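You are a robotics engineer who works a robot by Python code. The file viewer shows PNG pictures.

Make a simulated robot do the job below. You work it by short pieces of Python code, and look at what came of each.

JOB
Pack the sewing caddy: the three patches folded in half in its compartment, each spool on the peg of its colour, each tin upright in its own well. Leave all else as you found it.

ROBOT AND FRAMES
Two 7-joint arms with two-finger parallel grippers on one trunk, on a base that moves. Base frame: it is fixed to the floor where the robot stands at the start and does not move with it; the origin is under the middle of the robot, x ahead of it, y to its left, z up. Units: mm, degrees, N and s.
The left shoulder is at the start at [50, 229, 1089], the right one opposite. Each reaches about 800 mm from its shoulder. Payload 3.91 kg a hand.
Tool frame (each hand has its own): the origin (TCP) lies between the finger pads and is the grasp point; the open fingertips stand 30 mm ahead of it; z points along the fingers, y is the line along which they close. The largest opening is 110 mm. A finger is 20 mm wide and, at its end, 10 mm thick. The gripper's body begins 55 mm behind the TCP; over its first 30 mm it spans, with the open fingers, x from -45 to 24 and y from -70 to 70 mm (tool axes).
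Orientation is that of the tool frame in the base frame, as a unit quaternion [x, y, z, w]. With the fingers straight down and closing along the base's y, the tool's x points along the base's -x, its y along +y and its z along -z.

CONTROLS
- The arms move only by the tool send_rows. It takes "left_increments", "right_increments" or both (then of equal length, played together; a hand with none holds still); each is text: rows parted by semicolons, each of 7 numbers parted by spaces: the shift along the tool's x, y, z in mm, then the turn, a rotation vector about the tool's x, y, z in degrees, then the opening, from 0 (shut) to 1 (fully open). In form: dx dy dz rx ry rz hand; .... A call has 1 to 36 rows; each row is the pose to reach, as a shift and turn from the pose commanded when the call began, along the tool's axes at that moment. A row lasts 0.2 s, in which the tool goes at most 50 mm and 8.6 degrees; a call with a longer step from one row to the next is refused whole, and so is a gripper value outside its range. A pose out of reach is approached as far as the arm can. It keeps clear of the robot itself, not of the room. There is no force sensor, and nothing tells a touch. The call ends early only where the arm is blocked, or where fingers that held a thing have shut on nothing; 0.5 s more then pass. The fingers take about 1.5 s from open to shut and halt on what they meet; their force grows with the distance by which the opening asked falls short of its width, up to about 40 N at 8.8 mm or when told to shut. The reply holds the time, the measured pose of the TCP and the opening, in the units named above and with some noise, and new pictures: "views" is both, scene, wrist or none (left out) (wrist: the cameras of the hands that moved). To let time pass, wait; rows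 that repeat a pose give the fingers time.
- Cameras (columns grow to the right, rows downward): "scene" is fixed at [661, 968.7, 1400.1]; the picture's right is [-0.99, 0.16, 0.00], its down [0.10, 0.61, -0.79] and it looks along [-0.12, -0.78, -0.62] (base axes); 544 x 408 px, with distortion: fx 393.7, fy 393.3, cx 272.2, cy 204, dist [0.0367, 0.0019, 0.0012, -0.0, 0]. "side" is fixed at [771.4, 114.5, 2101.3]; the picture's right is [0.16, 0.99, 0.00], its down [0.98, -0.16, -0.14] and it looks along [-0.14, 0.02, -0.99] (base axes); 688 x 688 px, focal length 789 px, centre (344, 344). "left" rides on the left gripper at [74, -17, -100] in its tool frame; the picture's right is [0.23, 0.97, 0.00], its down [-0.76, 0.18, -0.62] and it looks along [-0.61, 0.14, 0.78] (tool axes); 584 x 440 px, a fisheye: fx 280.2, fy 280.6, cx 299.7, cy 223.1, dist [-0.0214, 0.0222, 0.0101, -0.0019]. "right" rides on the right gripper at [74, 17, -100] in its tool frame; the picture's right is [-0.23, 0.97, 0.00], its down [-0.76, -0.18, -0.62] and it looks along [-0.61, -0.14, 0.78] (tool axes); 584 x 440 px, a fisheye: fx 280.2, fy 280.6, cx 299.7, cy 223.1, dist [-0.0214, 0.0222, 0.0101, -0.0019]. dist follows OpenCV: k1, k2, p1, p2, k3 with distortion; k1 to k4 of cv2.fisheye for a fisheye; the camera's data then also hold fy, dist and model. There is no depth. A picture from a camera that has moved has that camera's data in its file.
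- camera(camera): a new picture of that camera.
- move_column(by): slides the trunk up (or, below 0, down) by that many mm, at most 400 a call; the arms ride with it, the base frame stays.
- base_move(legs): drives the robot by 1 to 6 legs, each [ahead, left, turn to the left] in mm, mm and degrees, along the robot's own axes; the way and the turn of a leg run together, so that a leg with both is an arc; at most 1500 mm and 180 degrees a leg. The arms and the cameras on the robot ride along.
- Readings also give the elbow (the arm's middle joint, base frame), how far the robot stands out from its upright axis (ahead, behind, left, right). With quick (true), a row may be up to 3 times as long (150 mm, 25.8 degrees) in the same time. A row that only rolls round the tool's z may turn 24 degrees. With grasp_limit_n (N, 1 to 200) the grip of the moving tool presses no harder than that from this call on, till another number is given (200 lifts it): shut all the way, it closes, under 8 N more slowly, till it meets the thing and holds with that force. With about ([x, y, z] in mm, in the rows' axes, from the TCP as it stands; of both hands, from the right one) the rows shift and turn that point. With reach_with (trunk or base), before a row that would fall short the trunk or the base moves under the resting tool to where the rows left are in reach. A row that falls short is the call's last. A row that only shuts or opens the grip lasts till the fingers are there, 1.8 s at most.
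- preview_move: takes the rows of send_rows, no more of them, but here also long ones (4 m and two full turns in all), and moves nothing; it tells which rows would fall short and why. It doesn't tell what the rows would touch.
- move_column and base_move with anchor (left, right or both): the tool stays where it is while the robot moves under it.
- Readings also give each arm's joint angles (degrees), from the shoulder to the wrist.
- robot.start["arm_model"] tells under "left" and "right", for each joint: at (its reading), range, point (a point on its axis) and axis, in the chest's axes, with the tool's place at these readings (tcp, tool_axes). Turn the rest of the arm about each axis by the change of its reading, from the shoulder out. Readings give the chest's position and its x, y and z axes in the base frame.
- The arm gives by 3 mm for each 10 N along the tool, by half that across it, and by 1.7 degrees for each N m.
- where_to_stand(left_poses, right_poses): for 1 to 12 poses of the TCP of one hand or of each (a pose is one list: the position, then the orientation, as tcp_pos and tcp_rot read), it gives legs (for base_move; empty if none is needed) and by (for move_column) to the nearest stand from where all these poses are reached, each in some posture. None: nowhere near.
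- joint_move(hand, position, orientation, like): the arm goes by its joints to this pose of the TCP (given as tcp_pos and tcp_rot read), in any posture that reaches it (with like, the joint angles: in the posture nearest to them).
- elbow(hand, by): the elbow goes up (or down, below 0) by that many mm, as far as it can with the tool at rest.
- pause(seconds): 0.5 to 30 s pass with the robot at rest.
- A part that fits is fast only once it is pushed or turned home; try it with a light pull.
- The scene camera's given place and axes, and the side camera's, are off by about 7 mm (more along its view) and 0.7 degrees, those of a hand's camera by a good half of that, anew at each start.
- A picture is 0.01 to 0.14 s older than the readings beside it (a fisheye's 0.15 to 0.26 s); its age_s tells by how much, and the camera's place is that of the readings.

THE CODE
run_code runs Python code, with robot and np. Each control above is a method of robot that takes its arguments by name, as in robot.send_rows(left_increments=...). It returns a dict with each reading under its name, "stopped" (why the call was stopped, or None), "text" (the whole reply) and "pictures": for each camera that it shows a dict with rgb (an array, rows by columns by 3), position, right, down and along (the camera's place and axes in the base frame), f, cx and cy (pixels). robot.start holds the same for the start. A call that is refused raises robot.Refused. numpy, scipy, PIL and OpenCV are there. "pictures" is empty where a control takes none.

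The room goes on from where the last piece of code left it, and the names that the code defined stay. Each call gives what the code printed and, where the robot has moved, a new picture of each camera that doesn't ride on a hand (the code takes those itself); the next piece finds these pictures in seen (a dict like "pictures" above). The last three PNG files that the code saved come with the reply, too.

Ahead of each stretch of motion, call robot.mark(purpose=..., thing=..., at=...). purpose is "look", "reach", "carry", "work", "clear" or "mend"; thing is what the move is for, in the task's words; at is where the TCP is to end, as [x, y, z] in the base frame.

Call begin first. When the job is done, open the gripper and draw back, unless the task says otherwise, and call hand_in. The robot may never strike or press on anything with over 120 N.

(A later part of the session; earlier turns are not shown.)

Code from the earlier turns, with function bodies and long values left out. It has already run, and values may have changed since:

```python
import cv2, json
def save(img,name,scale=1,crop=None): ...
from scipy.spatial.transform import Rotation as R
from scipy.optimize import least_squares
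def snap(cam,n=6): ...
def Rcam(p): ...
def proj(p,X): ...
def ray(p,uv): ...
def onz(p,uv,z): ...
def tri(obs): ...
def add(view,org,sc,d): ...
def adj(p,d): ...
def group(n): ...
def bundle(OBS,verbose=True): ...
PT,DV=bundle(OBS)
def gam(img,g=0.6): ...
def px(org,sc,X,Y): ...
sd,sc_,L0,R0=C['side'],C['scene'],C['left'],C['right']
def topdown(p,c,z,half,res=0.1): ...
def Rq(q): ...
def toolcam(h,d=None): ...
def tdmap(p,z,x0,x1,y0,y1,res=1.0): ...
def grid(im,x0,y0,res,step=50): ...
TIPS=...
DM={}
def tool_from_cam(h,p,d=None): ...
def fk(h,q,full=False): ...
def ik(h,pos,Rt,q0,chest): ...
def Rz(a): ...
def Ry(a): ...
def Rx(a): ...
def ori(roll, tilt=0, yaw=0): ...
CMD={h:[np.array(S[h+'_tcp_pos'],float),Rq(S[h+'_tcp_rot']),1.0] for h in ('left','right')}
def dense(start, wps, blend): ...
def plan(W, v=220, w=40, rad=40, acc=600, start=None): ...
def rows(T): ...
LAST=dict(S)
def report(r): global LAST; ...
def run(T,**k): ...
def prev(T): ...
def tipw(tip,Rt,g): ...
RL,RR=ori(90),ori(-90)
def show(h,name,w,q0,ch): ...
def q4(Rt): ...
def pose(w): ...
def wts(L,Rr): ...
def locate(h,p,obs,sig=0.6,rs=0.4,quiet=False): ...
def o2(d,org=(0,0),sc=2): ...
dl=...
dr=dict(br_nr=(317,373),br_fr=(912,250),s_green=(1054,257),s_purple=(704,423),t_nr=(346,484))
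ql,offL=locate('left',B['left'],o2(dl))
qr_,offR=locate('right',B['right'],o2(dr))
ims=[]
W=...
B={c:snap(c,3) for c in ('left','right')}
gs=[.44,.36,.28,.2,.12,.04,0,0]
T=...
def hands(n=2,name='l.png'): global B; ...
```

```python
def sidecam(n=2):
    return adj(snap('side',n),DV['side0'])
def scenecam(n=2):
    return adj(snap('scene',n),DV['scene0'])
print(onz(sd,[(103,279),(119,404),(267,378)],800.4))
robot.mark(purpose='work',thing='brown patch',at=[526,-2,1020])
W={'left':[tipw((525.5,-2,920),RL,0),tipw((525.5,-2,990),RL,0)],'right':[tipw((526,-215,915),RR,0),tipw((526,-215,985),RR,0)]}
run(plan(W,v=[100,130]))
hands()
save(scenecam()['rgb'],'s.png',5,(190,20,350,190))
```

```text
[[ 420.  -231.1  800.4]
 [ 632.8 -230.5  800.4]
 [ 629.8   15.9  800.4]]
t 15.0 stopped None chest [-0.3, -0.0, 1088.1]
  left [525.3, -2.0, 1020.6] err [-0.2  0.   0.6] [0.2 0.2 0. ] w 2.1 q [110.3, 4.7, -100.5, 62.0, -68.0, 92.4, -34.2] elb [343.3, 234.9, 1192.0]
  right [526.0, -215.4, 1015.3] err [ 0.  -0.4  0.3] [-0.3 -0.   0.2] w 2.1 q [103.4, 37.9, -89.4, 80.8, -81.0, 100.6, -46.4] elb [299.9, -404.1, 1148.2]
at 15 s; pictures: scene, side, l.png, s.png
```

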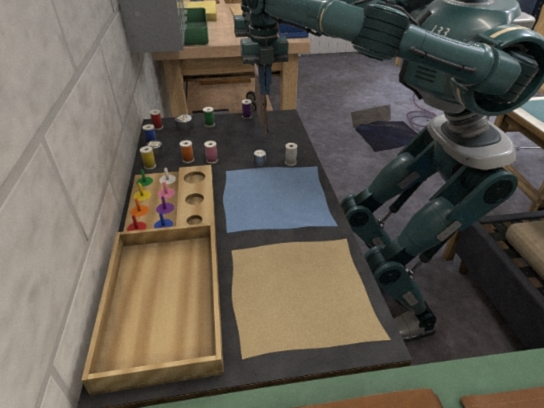

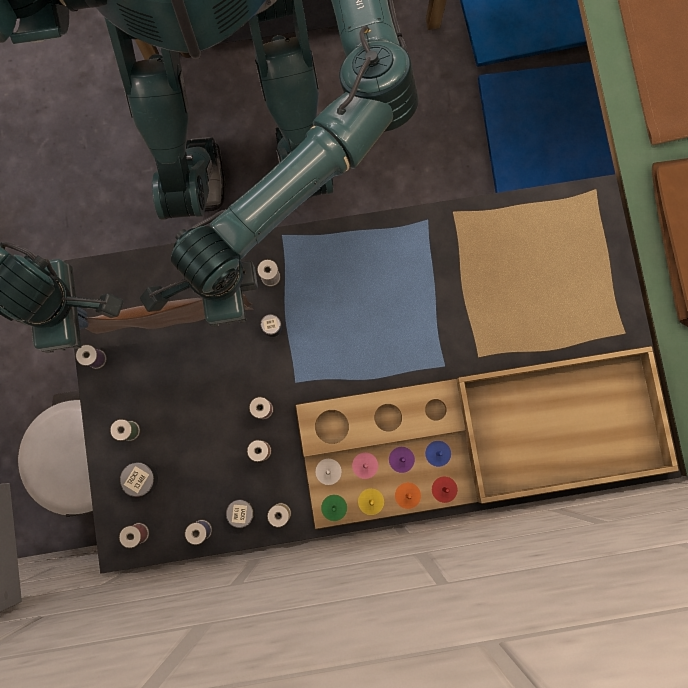

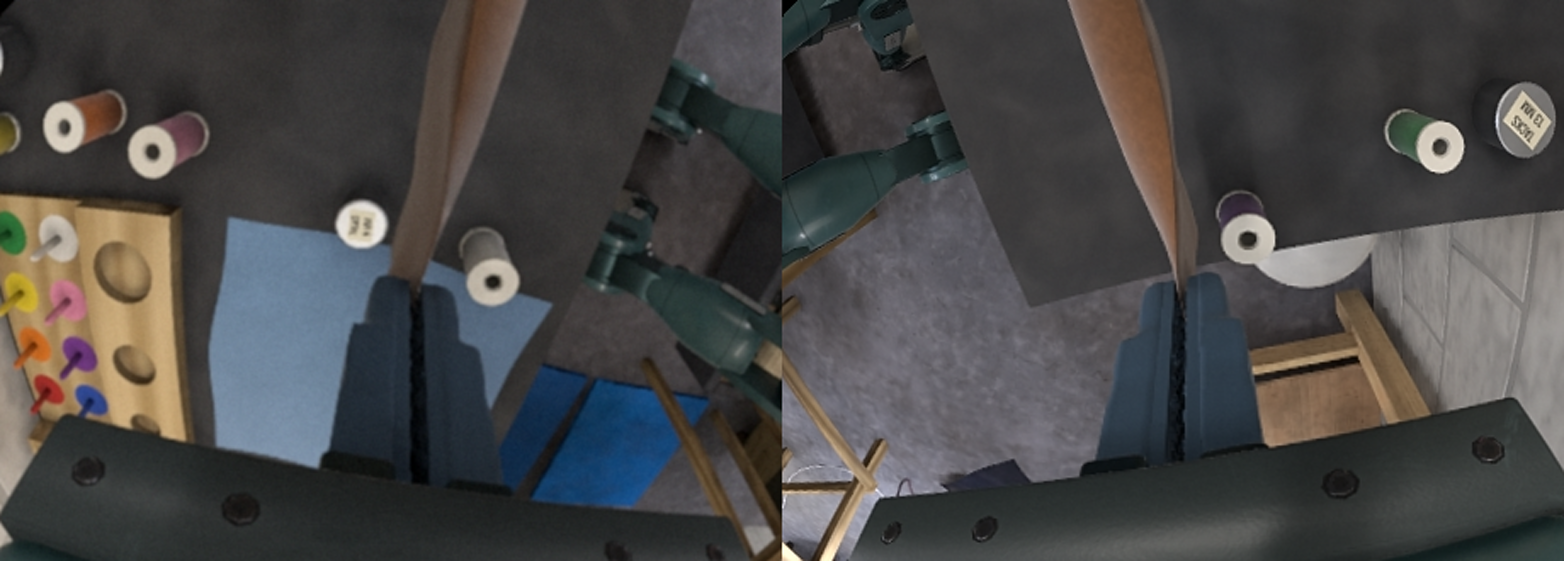

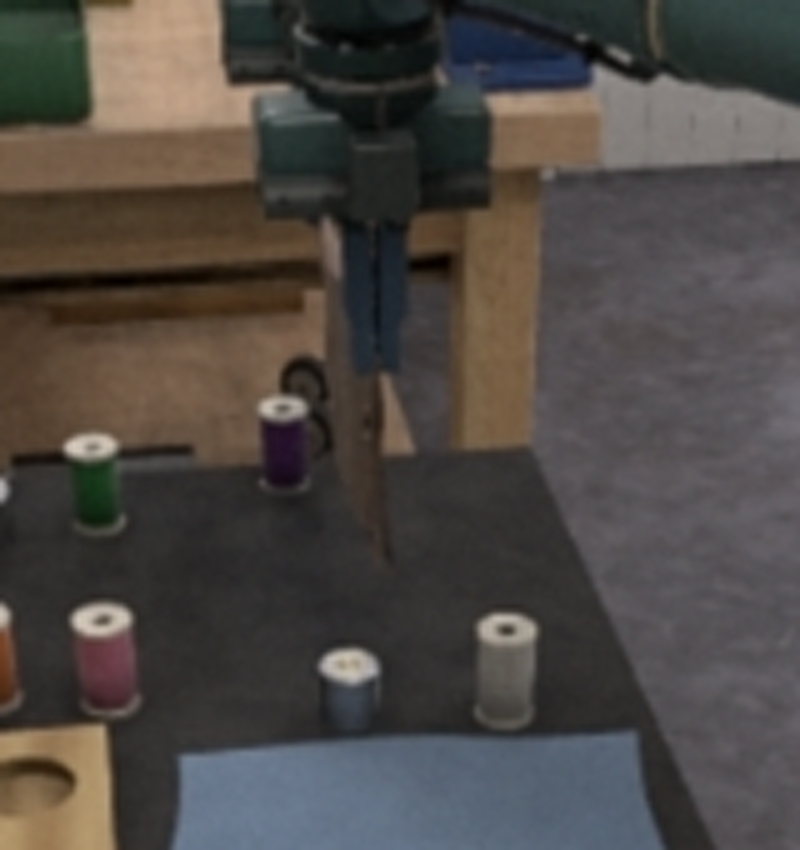

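```python
def ony(p,uv,y):
    d=ray(p,uv); t=(y-p['position'][1])/d[:,1]; return p['position']+d*t[:,None]
hem=ony(sc_,px((190,20),5,386,566),18)[0]; print('hem',hem,'tips',ony(sc_,px((190,20),5,375,372),8))
assert hem[2]>866
robot.mark(purpose='carry',thing='brown patch',at=[726,318,1020])
r=robot.base_move(legs=[[200,320,0]]); print(r['text'])
hands()
```

```text
hem [523.2  18.  882.9] tips [[526.6   8.  989.2]]
time_s: 19.1
left_tcp_pos: [727.5, 319.9, 1019.7]
left_tcp_rot: [0.708, -0.706, -0.003, 0.0]
left_width: 2.1
left_joint angles: [110.2, 4.7, -100.5, 62.1, -68.1, 92.3, -34.2]
left_elbow: [543.9, 556.2, 1192.0]
right_tcp_pos: [728.9, 107.0, 1015.3]
right_tcp_rot: [0.705, 0.709, 0.001, -0.001]
right_width: 2.1
right_joint angles: [103.3, 38.1, -89.2, 80.9, -80.9, 100.4, -46.4]
right_elbow: [502.9, -83.9, 1147.1]
trunk travel left (down, up): [-308.0, 195.0]
robot x, y, heading: [200.2, 321.5, 0.2]
stands out: [580.0, 300.0, 300.0, 470.0]
chest position: [202.0, 320.3, 1088.0]
chest axes: [[1.0, 0.0032, 0.0], [-0.0032, 1.0, -0.0002], [0.0, 0.0002, 1.0]]
at 19 s; pictures: scene, side, l.png
```

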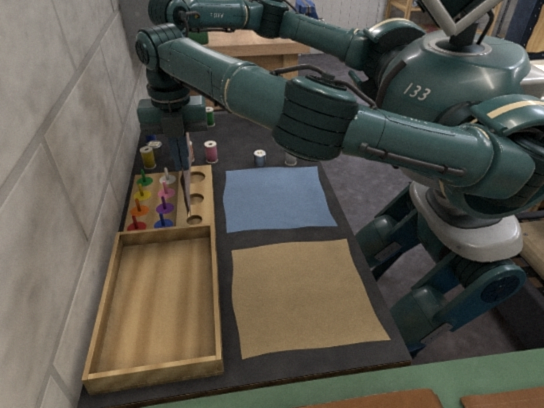

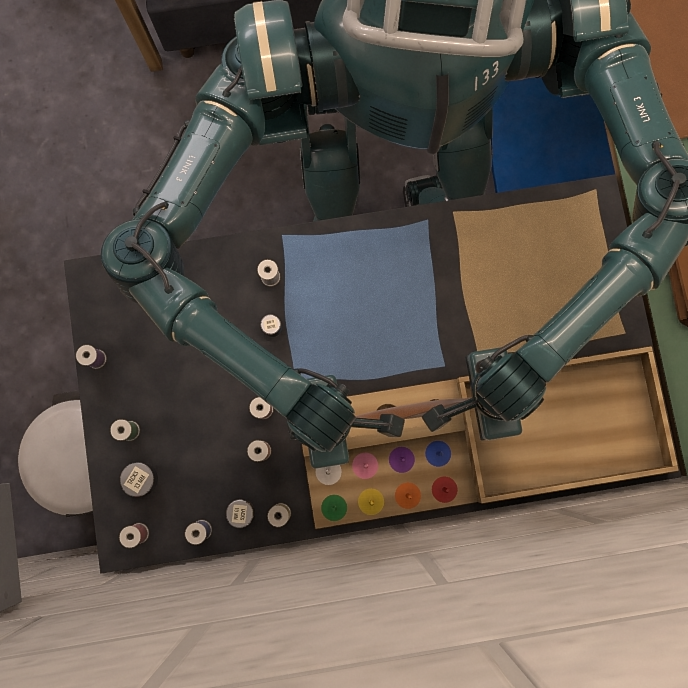

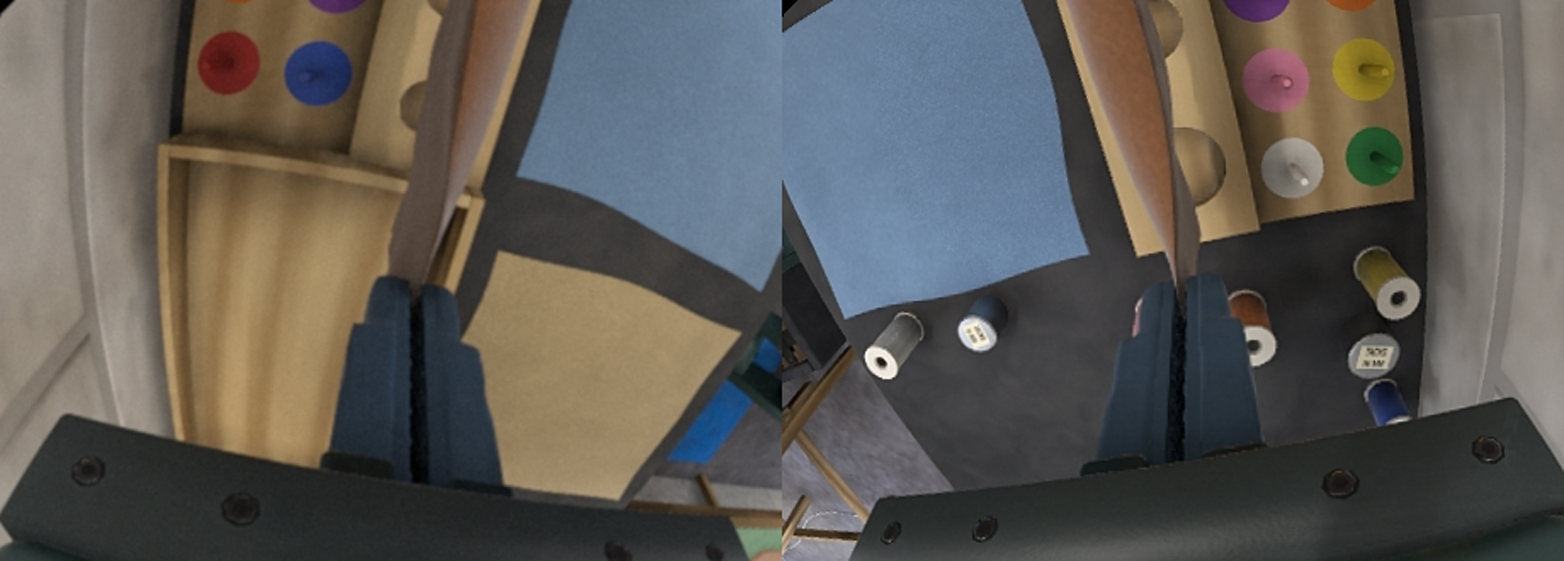

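```python
def rebase(r,old):
    a0=np.degrees(np.arctan2(old['chest axes'][0][1],old['chest axes'][0][0])); a1=np.degrees(np.arctan2(r['chest axes'][0][1],r['chest axes'][0][0]))
    Q=Rz(a1-a0); c0=np.array(old['chest position']); c1=np.array(r['chest position'])
    for h in CMD: CMD[h]=[Q@(CMD[h][0]-c0)+c1,Q@CMD[h][1],CMD[h][2]]
    report(r)
rebase(r,LAST)
T2={'left':[((10,-28.4,30),(493,308)),((10,28.4,30),(724,356)),((-10,28.4,30),(696,413))],'right':[((10,-28.4,30),(484,353)),((-10,-28.4,30),(506,409)),((10,28.4,30),(703,306))]}
for h in TIPS:
    X=np.array([t[0] for t in TIPS[h]],float); U=np.array([t[1] for t in TIPS[h]])
    X2=np.array([t[0] for t in T2[h]],float); U2=np.array([px((0,0),2,*t[1]) for t in T2[h]])
    def f(x):
        d=x[:6]; a=X*[x[7]/20,x[6]/110,1]; b=X2*[x[7]/20,x[8]/56.8,1]
        return np.r_[((proj(toolcam(h,d),a)-U)/0.4).ravel(),((proj(toolcam(h,d),b)-U2)/0.6).ravel(),d[:3]/3,(d[3:]-DV[h+'0'][3:])/0.15,(x[7]-20)/.5,(x[8]-56.8)/.5]
    s=least_squares(f,np.r_[np.zeros(6),110,20,56.8]); print(h,np.round(s.x,2).tolist(),s.fun[:14])
def o17(d,h): return [(k,px((60,0),1.7,v[0]-(782 if h=='right' else 0),v[1])) for k,v in d.items()]
ql,offL=locate('left',B['left'],o17(dict(d_red=(229,62),d_blue=(318,73),bx_fr=(159,145),bx_nr=(485,199),bl_fl=(517,176),tan_fr=(497,251),tan_nr=(742,332),bl_nl=(761,292),tan_nl=(620,500)),'left'))
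qr_,offR=locate('right',B['right'],o17(dict(d_pink=(1276,81),d_yellow=(1364,69),d_white=(1292,168),d_green=(1374,156),bl_fr=(1089,253),bl_nr=(846,319),s_white=(882,362),s_yellow=(1399,298),tS=(977,334),tM=(1374,357),blk_nr=(1137,257)),'right'))
```

```text
t 19.1 stopped None chest [202.0, 320.3, 1088.0]
  left [727.5, 319.9, 1019.7] err [-0.3 -0.1 -0.2] [ 0.2  0.2 -0. ] w 2.1 q [110.2, 4.7, -100.5, 62.1, -68.1, 92.3, -34.2] elb [543.9, 556.2, 1192.0]
  right [728.9, 107.0, 1015.3] err [-0.1  0.   0.4] [0.2 0.  0.1] w 2.1 q [103.3, 38.1, -89.2, 80.9, -80.9, 100.4, -46.4] elb [502.9, -83.9, 1147.1]
left [-0.4, -1.72, 8.92, -0.38, 0.06, -0.23, 109.72, 19.08, 57.72] [ 0.1 -0.3  1.   0.1  1.7 -1.3 -0.1 -0.6 -0.3  0.4 -3.3  0.4  0.   2.3]
right [1.61, 0.24, 4.26, -0.25, -0.41, 0.16, 109.78, 19.31, 57.33] [-0.1 -0.2  0.3 -0.8  0.1 -0.3  0.2 -0.2 -0.3  0.1  0.9  2.  -1.2  0.1]
left told [ 727.5  320.7 1019.9] map [ 728.6  320.5 1019.9] diff [ 1.1 -0.2  0. ] rot [0.02, -0.14, -0.25] res [-1.1  0.6 -0.4 -0.1  0.9 -0.8  0.4  0.9 -0.2 -0.5  1.3 -0.2 -0.1  0.3 -0.1 -0.3 -0.4  0.2]
right told [ 729.   106.5 1015.6] map [ 730.6  102.7 1020.4] diff [ 1.6 -3.8  4.9] rot [0.19, -0.14, -0.53] res [-0.3 -0.5  0.1 -0.1  0.4  0.1  0.8  0.4  0.3  0.4 -0.2 -0.   0.   0.4 -1.3  0.2  0.1 -0.5 -0.2 -0.2 -0.1 -0.2]
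at 19 s; pictures: none, as the robot has not moved
```

```python
def pair(x,yl,z,tilt,g=0,sep=213,yaw=0,dz=-5,dx=0):
    d=Rz(yaw)@np.array([0,-sep,0.])
    return tipw((x,yl,z),ori(90,tilt,yaw),g),tipw(np.array((x+dx,yl,z+dz))+d,ori(-90,tilt,yaw),g)
def both(seq): return {'left':[s[0] for s in seq],'right':[s[1] for s in seq]}
seq=[pair(800,584,978,25),pair(849,584,945,30),pair(846,584,922,30),pair(832,584,908,30),pair(796,584,876,30),pair(761,584,840,30),pair(743,584,824,30)]
T=plan(both(seq),v=[200,110,70,70,80,80,60],rad=[60,15,10,15,15,10]); prev(T)
robot.mark(purpose='carry',thing='brown patch',at=list(map(float,seq[-1][0][0])))
run(T)
hands()
save(scenecam()['rgb'],'s.png',4,(60,150,300,408))
```

```text
21 rows: every row is in reach
t 23.9 stopped None chest [202.1, 320.3, 1088.0]
  left [727.1, 584.3, 851.2] err [-0.9  0.3  1.2] [0.1 0.4 0. ] w 2.1 q [99.7, 55.3, -115.7, 108.3, -118.3, 55.5, -25.5] elb [440.8, 794.9, 1112.1]
  right [727.5, 371.0, 846.6] err [-0.5  0.   1.6] [ 0.2 -0.1  0.1] w 2.1 q [90.3, 4.6, -104.4, 85.0, -119.6, 72.6, -1.0] elb [564.0, 87.0, 1085.0]
at 24 s; pictures: scene, side, l.png, s.png
```

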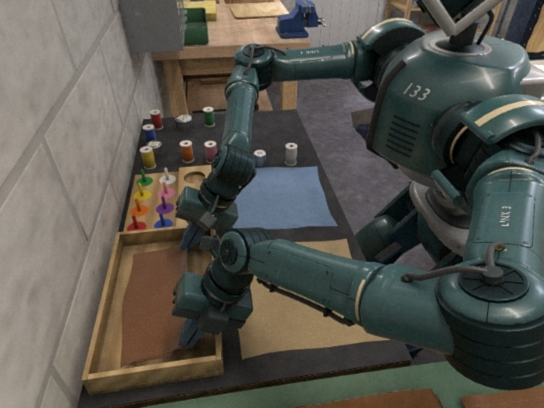

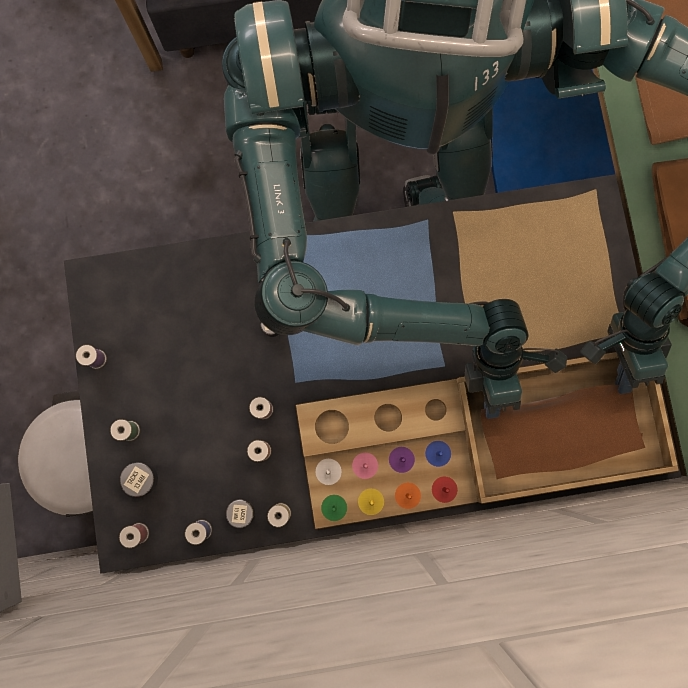

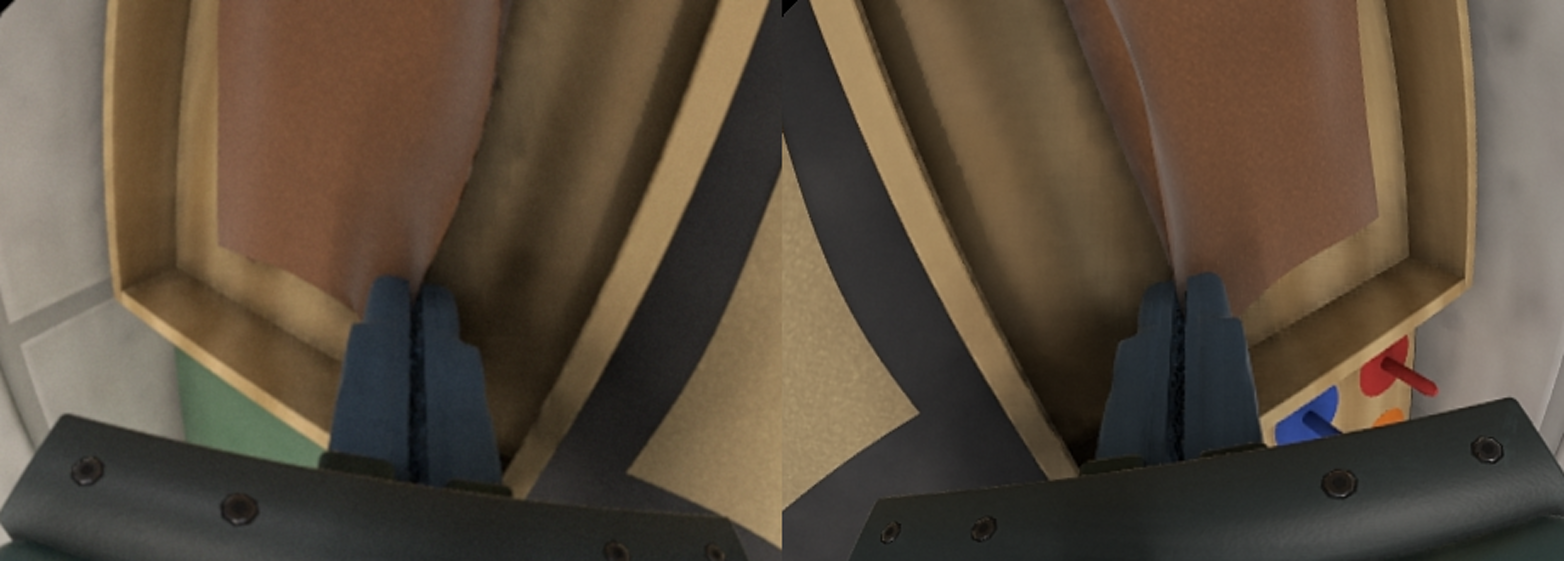

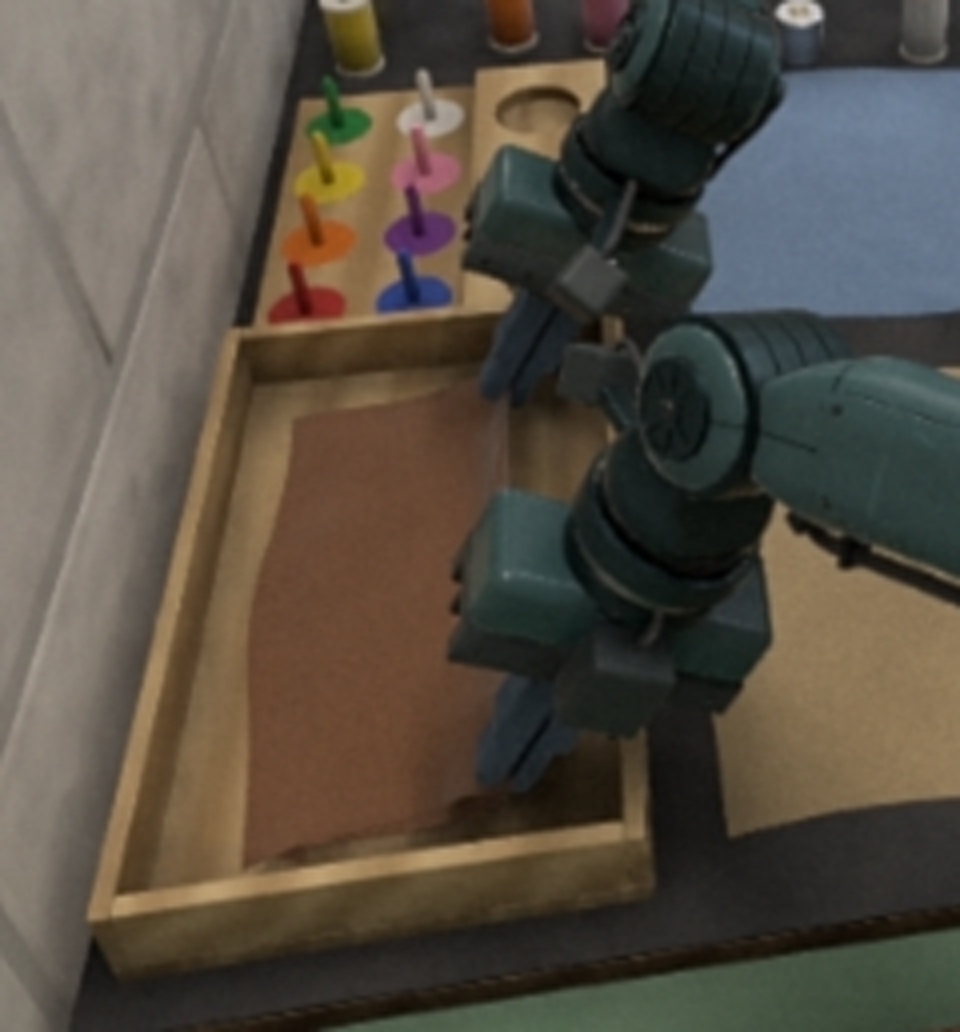

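```python
def release_and_go(x,yl,z,nxt,thing):
    robot.mark(purpose='clear',thing=thing[0],at=[x-45,yl,z+70])
    T=both([pair(x-1,yl,z+1.5,30,.08),pair(x-1.5,yl,z+3,30,.15),pair(x-2,yl,z+4,30,.2),pair(x-3,yl,z+6,30,.2)])
    st={h:list(T[h][-1]) for h in T}
    T2=plan(both([pair(x-26,yl,z+46,30,.2)]),v=110,start=st)
    run({h:[list(w) for w in T[h]]+T2[h] for h in T})
    if nxt:
        robot.mark(purpose='reach',thing=thing[1],at=list(map(float,nxt[-1][0][0])))
        run(plan(both(nxt),v=200,rad=50))
nxt=[pair(660,590,895,20,.35),pair(526,598,880,0,.5),pair(526,598,835,0,.5)]
prev(plan(both([pair(717,584,870,30,.2)]+nxt)))
release_and_go(743,584,824,nxt,('brown patch','tan patch'))
hands()
def boxview(name='b.png',z=815):
    q=sidecam(3); save(grid(tdmap(q,z,660,900,300,660,0.3),660,300,0.3,25),name)
boxview()
save(scenecam()['rgb'],'s.png',4,(60,200,300,408))
```

```text
8 rows: every row is in reach
t 25.8 stopped None chest [202.0, 320.2, 1088.4]
  left [701.8, 584.1, 897.2] err [-0.2  0.1  1.2] [0.1 0.4 0. ] w 21.7 q [106.6, 59.5, -115.1, 115.6, -114.0, 61.2, -26.3] elb [419.1, 808.1, 1129.9]
  right [701.6, 370.8, 892.7] err [-0.4 -0.2  1.7] [0.3 0.  0.1] w 21.7 q [95.8, 6.1, -102.0, 92.3, -115.3, 77.4, 1.8] elb [561.8, 79.0, 1116.1]
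t 27.5 stopped None chest [202.2, 320.4, 1087.5]
  left [525.3, 598.1, 866.3] err [-0.7  0.1  1.3] [0.4 0.1 0. ] w 53.4 q [109.7, 72.3, -118.8, 133.0, -92.6, 79.1, -30.7] elb [358.9, 840.0, 1116.1]
  right [525.1, 385.0, 861.3] err [-0.9  0.   1.3] [ 0.3  0.  -0.2] w 53.4 q [88.8, 4.6, -95.6, 105.4, -92.7, 84.6, 11.3] elb [563.1, 86.9, 1078.8]
at 28 s; pictures: scene, side, l.png, b.png, s.png
```

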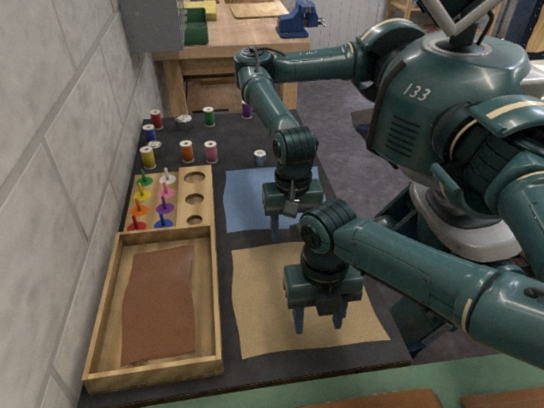

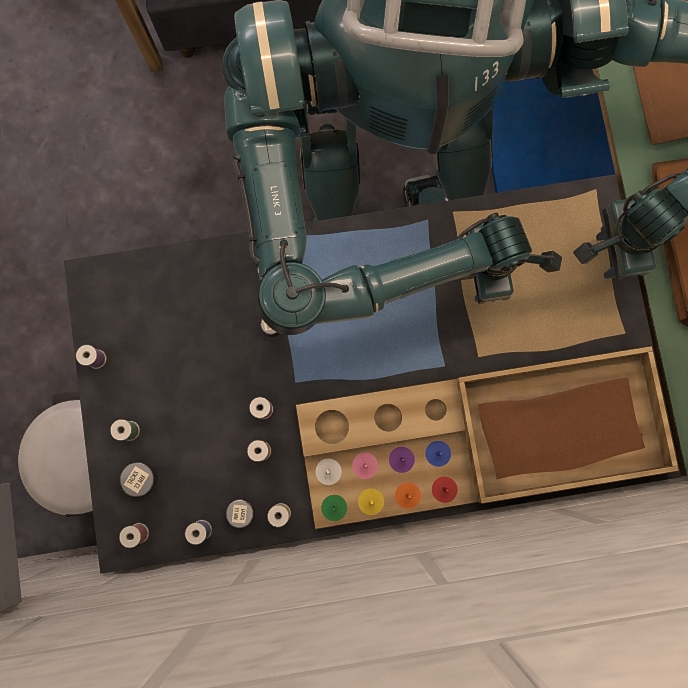

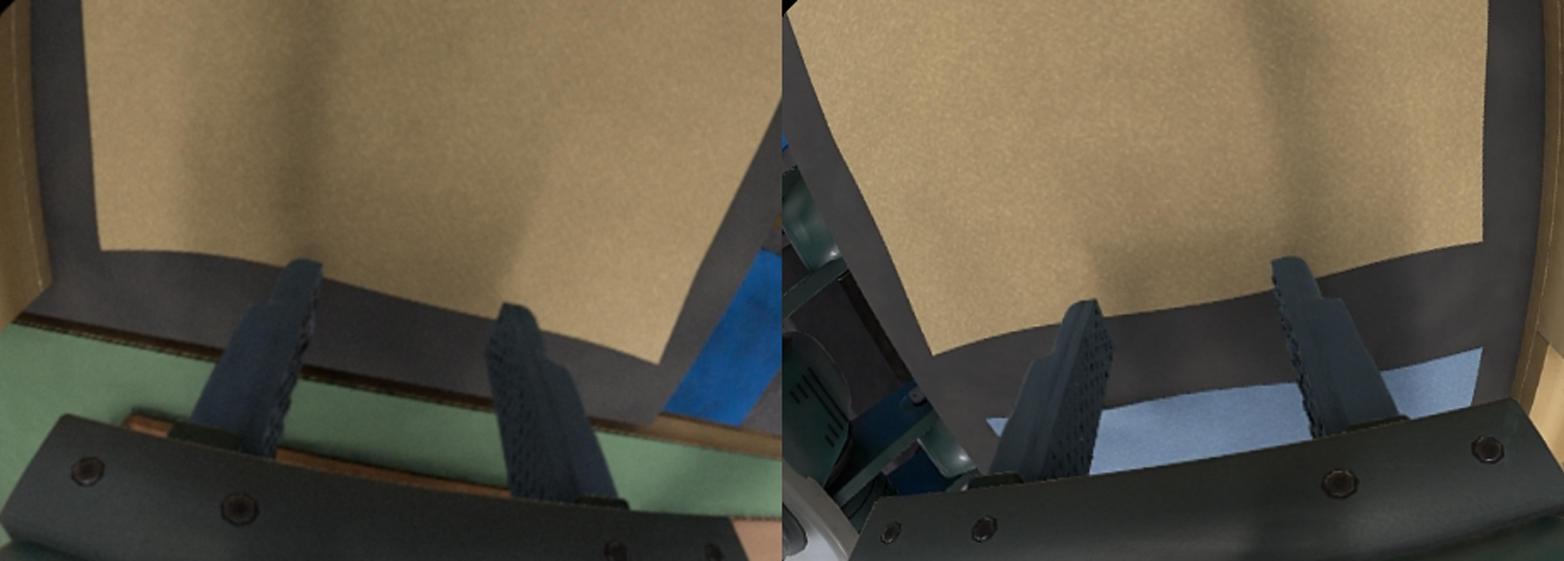

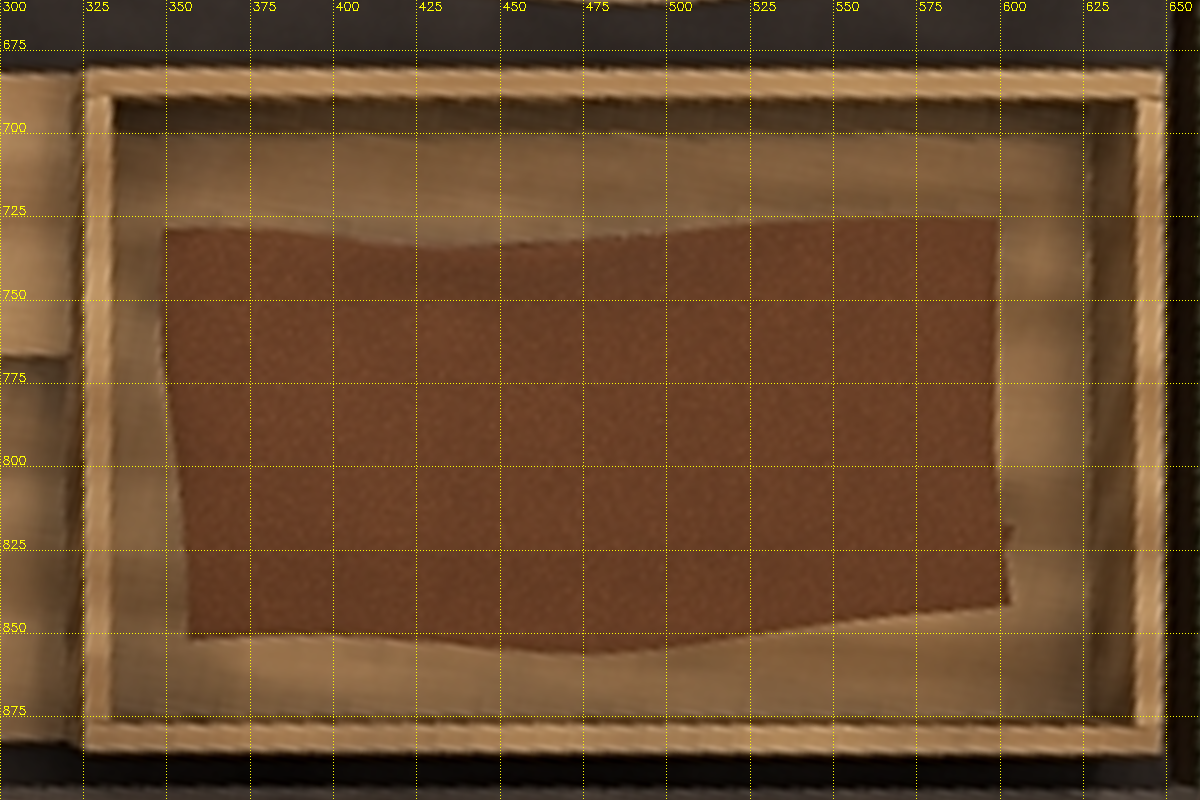

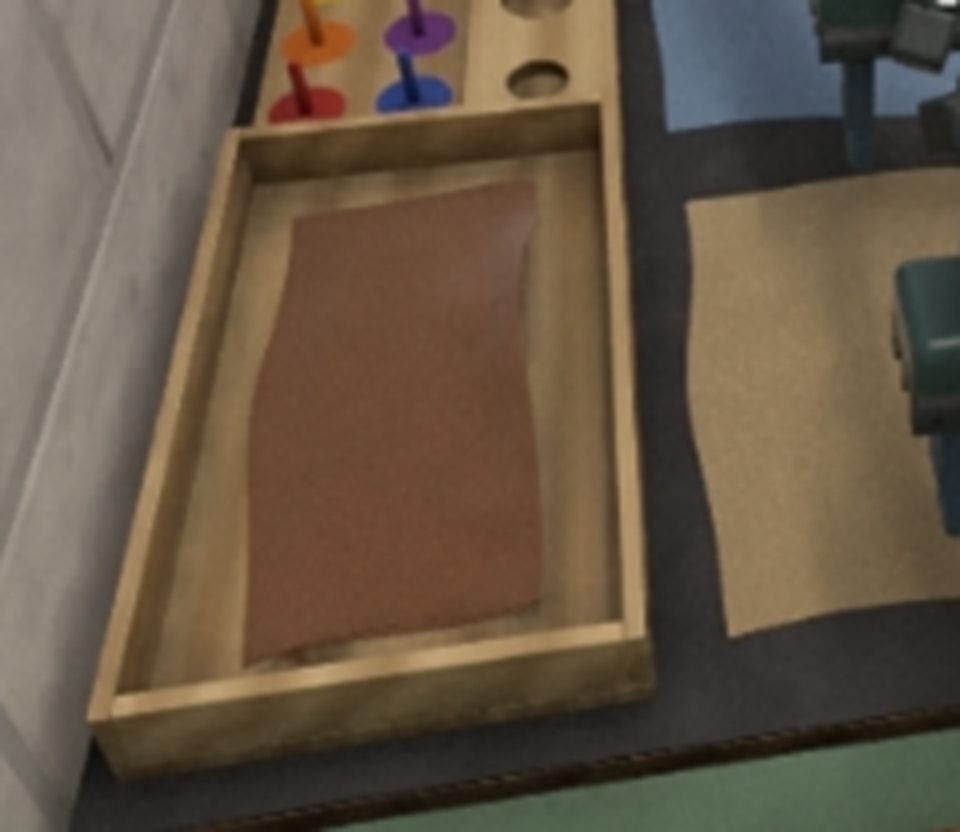

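```python
s1=scenecam(16); s2=sidecam(16)
def stretch(im,lo=20,hi=170): return np.clip((im.astype(float)-lo)*255/(hi-lo),0,255).astype(np.uint8)
save(stretch(s1['rgb']),'a.png',12,(112,335,212,385))
save(stretch(s2['rgb']),'b.png',7,(470,365,660,490))
save(stretch(s1['rgb']),'c.png',10,(112,235,212,305))
```

```text
at 28 s; pictures: a.png, b.png, c.png
```

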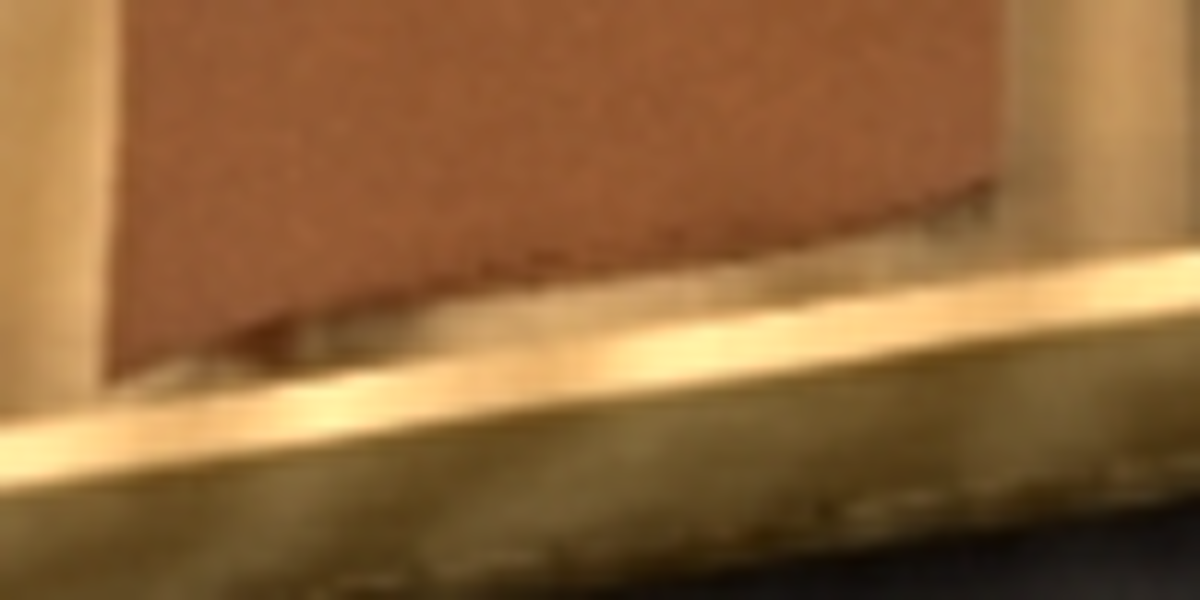

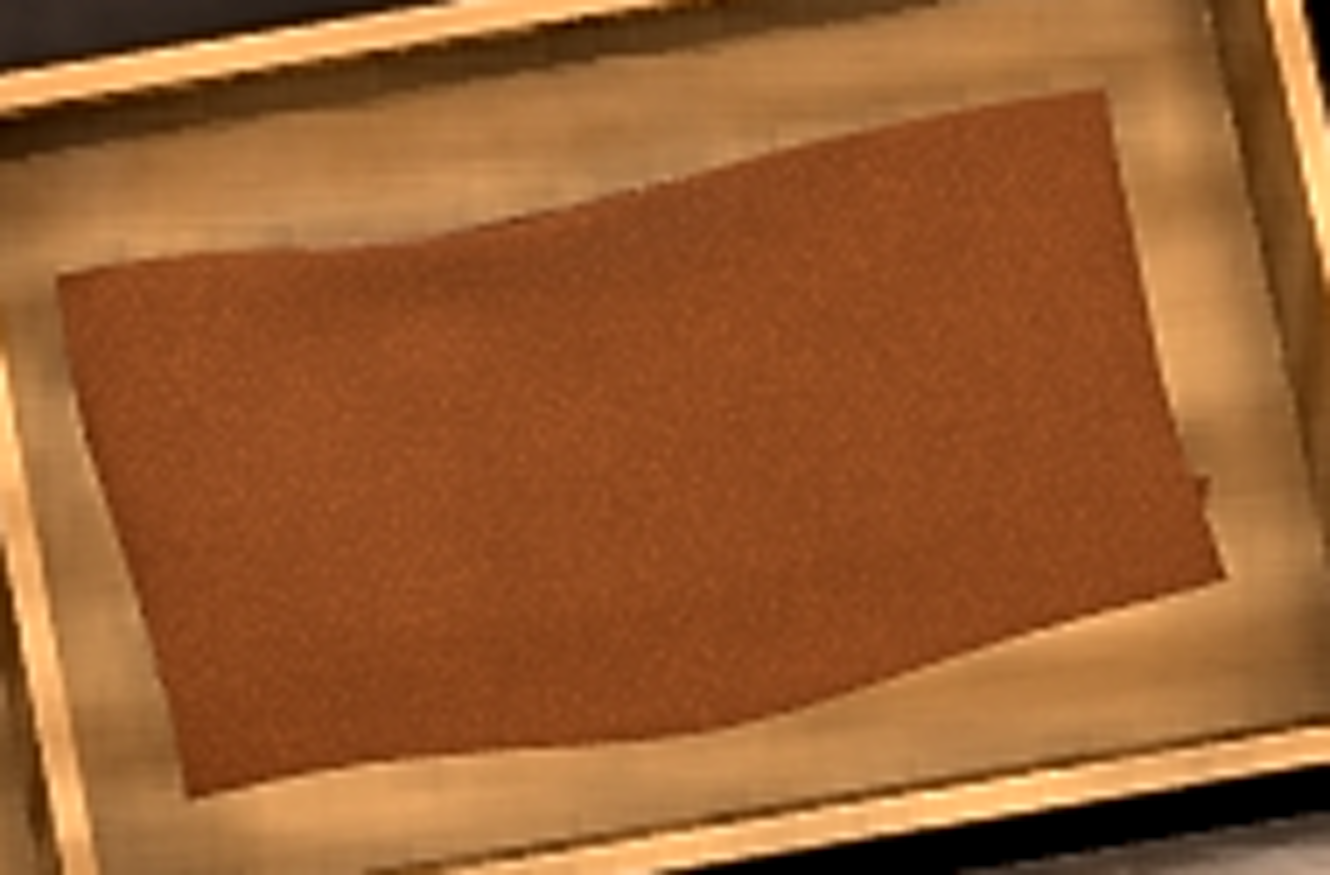

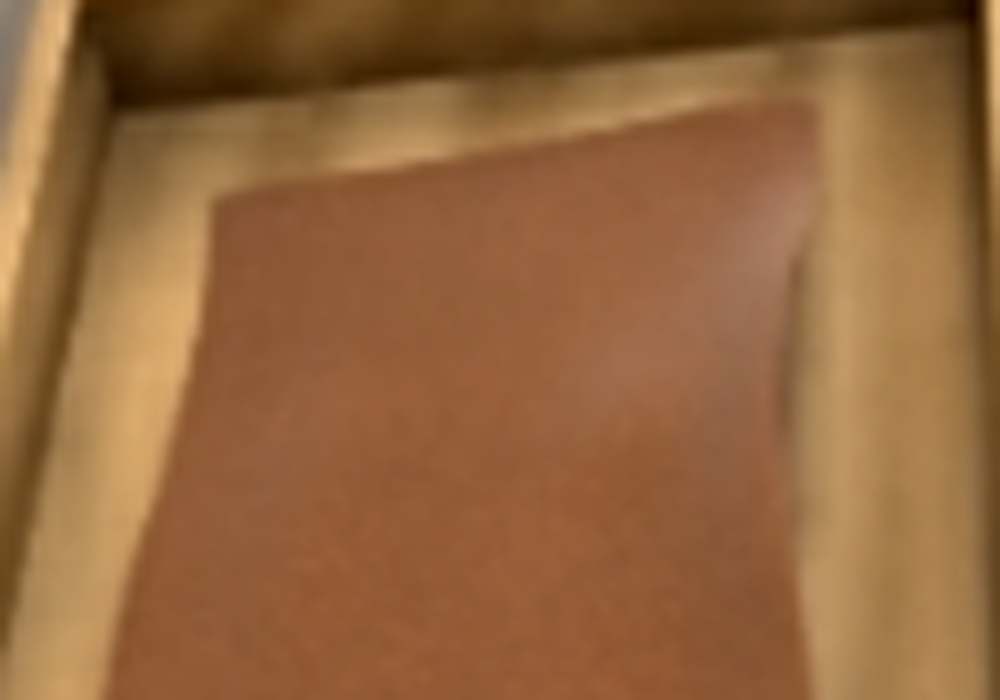

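```python
for n,a,b in [('hem left',(1224,577),px((112,335),12,103,388)),('hem right',(190,799),px((112,235),10,212,203)),('fold left',(1104,90),px((112,335),12,997,178)),('fold right',(58,277),px((112,235),10,818,100)),('tuck',(1210,477),px((112,335),12,293,362))]:
    X=tri([(s2,px((470,365),7,*a)),(s1,b)]); print(n,X,proj(s1,X)-b)
g=cv2.GaussianBlur(s2['rgb'].astype(np.float32).mean(2),(0,0),1.5)
g1=cv2.GaussianBlur(s1['rgb'].astype(np.float32).mean(2),(0,0),1.0)
def shade(p,g):
    q=dict(p); q['rgb']=g; m=tdmap(q,816,710,870,335,620,0.3); c=np.median(m[150:400,150:800])
    return grid(np.repeat(np.clip((m-c)*12+128,0,255).astype(np.uint8)[...,None],3,2),710,335,.3,25)
save(np.vstack([shade(s2,g),shade(s1,g1)]),'a.png')
```

```text
hem left [841.8 604.9 809.6] [[ 0.4 -0.1]]
hem right [852.3 358.2 809.5] [[ 0.1 -0. ]]
fold left [726.2 598.5 816.9] [[ 0.2 -0. ]]
fold right [729.2 349.9 811.9] [[ 0.1 -0. ]]
tuck [818.2 606.1 810.6] [[ 0. -0.]]
at 28 s; pictures: a.png
```

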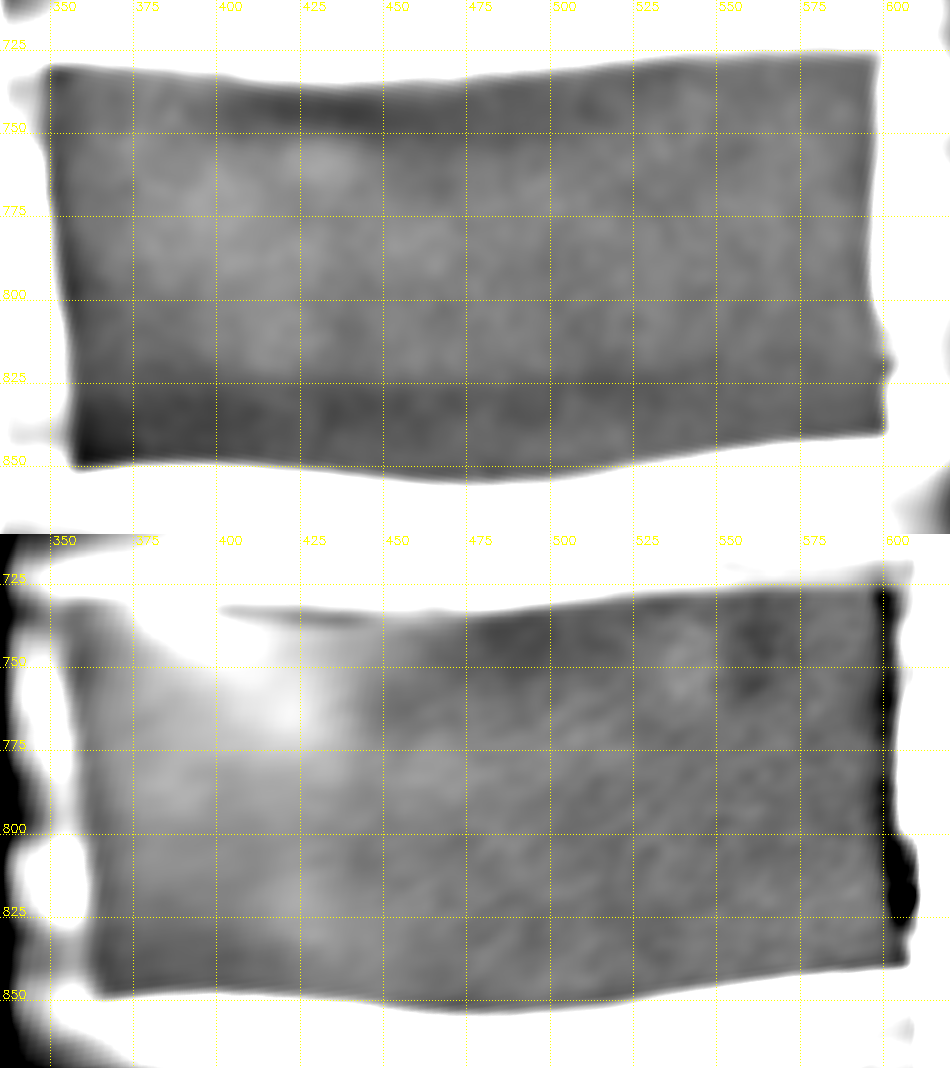

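```python
def sync(h,p=None):
    p=p or B[h]; a,Ra=tool_from_cam(h,p)
    print('sync',h,a-CMD[h][0],np.round(np.degrees(R.from_matrix(Ra@CMD[h][1].T).as_rotvec()),2).tolist())
    CMD[h]=[a,Ra,CMD[h][2]]
ql,offL=locate('left',B['left'],o17(dict(tan_fl=(100,251),tan_nl=(659,365)),'left'),rs=0.2)
qr_,offR=locate('right',B['right'],o17(dict(tan_nr=(932,356),tan_fr=(1483,241),bl_fl=(1482,347),bl_nl=(986,418)),'right'),rs=0.2)
sync('left'); sync('right')
```

```text
left told [524.8 599.1 866.1] map [524.9 598.5 868.8] diff [ 0.  -0.6  2.7] rot [-0.0, 0.08, -0.12] res [ 0.  -0.2 -0.   0.2]
right told [525.5 384.8 861.6] map [528.3 383.1 870.1] diff [ 2.8 -1.8  8.5] rot [-0.11, -0.33, -0.47] res [ 0.2 -1.1 -0.1  0.3  0.2  0.  -0.3  0.3]
sync left [-1.2  1.1  1.1] [0.45, 0.07, -0.04]
sync right [-0.5 -0.2  1.6] [0.35, 0.08, -0.09]
at 28 s; pictures: none, as the robot has not moved
```

```python
def pinch(pl,pr,yaw,thing):
    Rl,Rr_=ori(90,0,yaw),ori(-90,0,yaw); up=np.array([0,0,12.])
    robot.mark(purpose='reach',thing=thing,at=[pl[0],pl[1],pl[2]+30])
    T=plan({'left':[tipw(np.array(pl)+up,Rl,.5),tipw(pl,Rl,.5)],'right':[tipw(np.array(pr)+up,Rr_,.5),tipw(pr,Rr_,.5)]},v=[110,40])
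    for g in [.49,.42,.34,.26,.18,.1,0,0]:
        T['left'].append(list(tipw(pl,Rl,g))); T['right'].append(list(tipw(pr,Rr_,g)))
    run(T)
pinch((527,599,800.3),(524.7,384,795),0,'tan patch')
hands()
q=sidecam(2); save(grid(tdmap(q,800.4,380,680,340,660,0.4),380,340,0.4,20),'b.png')
```

```text
t 35.9 stopped None chest [201.3, 320.1, 1087.6]
  left [527.5, 597.8, 832.6] err [ 0.5 -1.2  2.3] [-0.1 -0.2  0. ] w 2.3 q [104.3, 71.1, -120.6, 131.4, -98.1, 74.0, -30.0] elb [366.1, 838.0, 1106.8]
  right [522.7, 385.2, 829.3] err [-2.   1.2  4.3] [-0.   0.2  0.3] w 2.5 q [85.8, 4.1, -98.9, 104.4, -96.2, 82.2, 11.0] elb [563.0, 89.7, 1062.1]
at 36 s; pictures: scene, side, l.png, b.png
```

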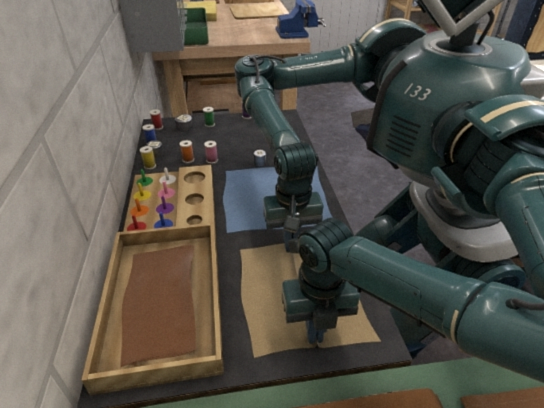

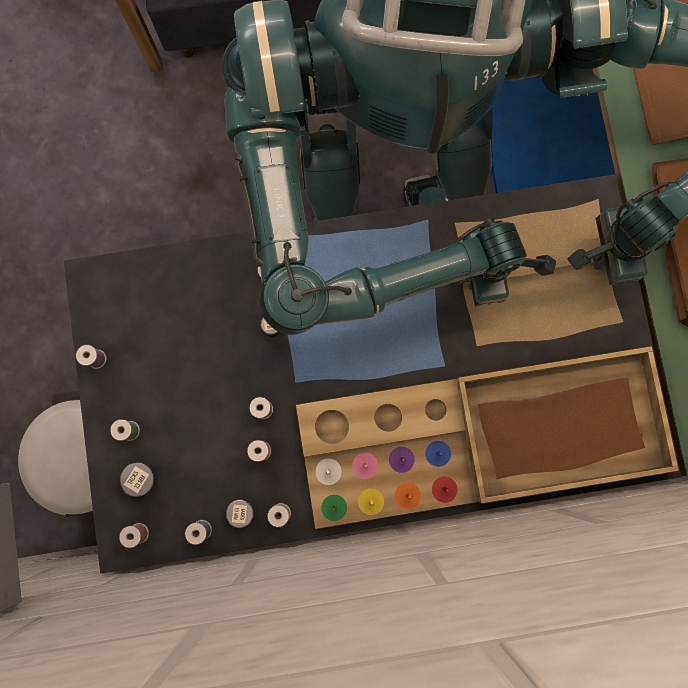

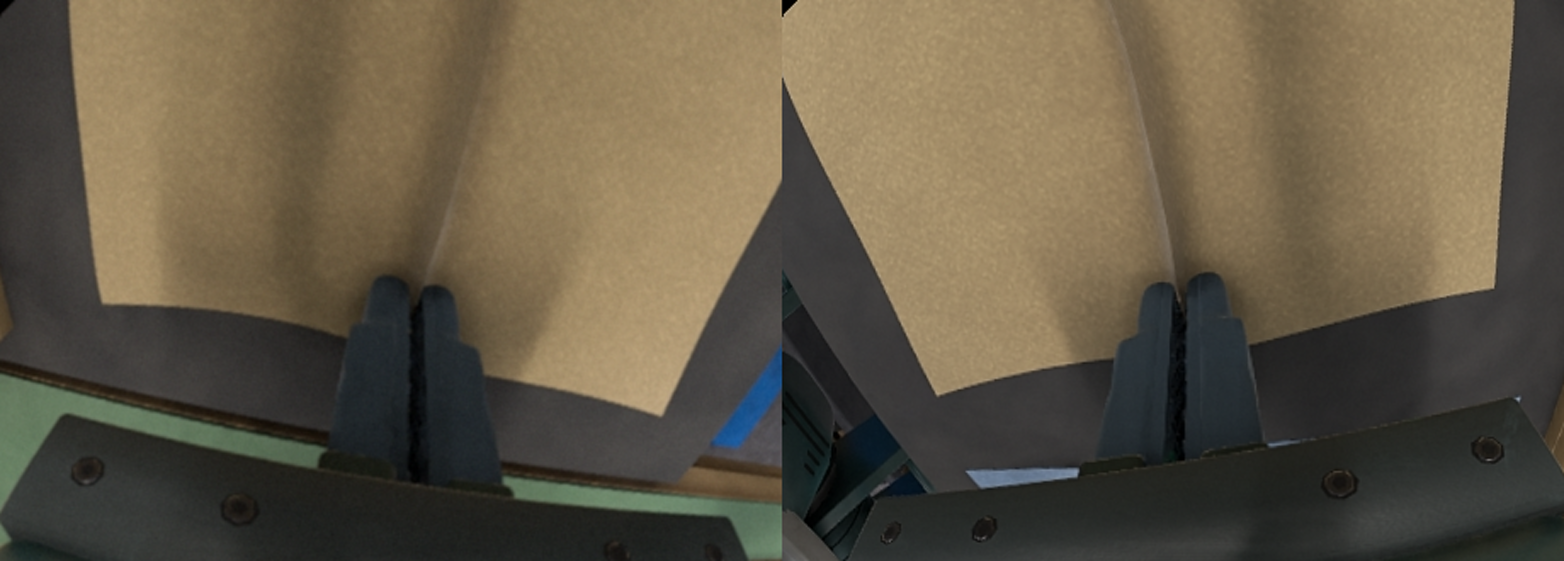

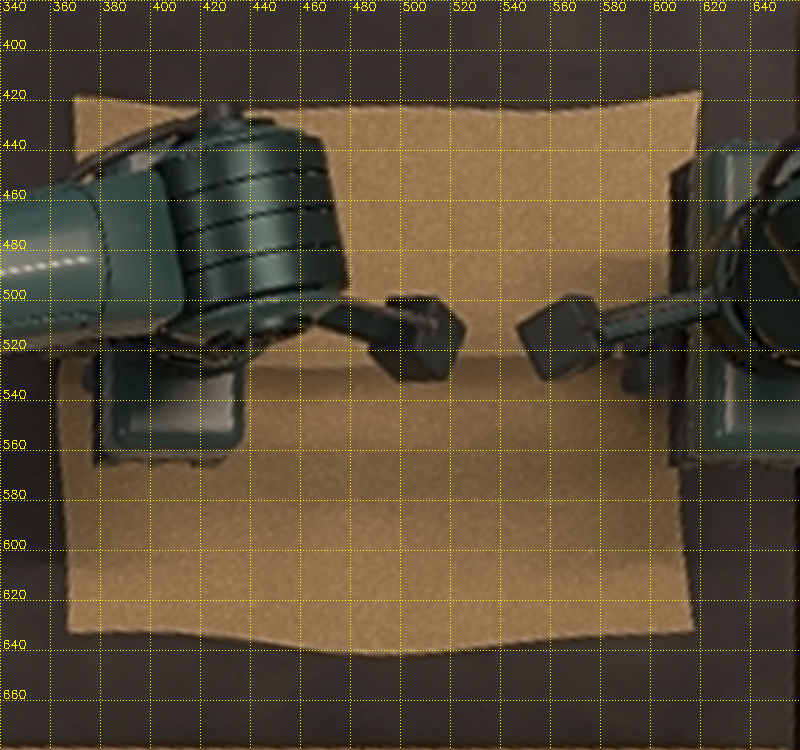

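```python
def pr2(x,yl,z,tilt,g=0): return pair(x,yl,z,tilt,g,sep=214,dx=-2)
seq=[pr2(527,598,950,0),pr2(660,590,985,15),pr2(835,585,968,30),pr2(861,585,930,30)]
T=plan(both(seq),v=[130,200,200,70],rad=[40,60,25]); prev(T)
robot.mark(purpose='carry',thing='tan patch',at=list(map(float,seq[-1][0][0])))
run(T)
hands(3)
s1=scenecam(4); save(stretch(s1['rgb'],10,200),'s.png',6,(70,220,240,400))
```

```text
17 rows: every row is in reach
t 39.8 stopped None chest [202.3, 320.2, 1088.7]
  left [847.5, 583.3, 956.5] err [ 1.5 -1.7  0.5] [-0.6  0.2 -0.3] w 2.3 q [104.5, 40.2, -107.9, 76.5, -95.2, 60.0, -50.8] elb [494.0, 736.0, 1145.0]
  right [844.5, 372.0, 952.7] err [0.5 1.  1.7] [-0.2 -0.1  0.4] w 2.3 q [95.5, -5.1, -94.9, 49.4, -107.5, 72.6, -32.0] elb [558.7, 140.0, 1117.3]
at 41 s; pictures: scene, side, l.png, s.png
```

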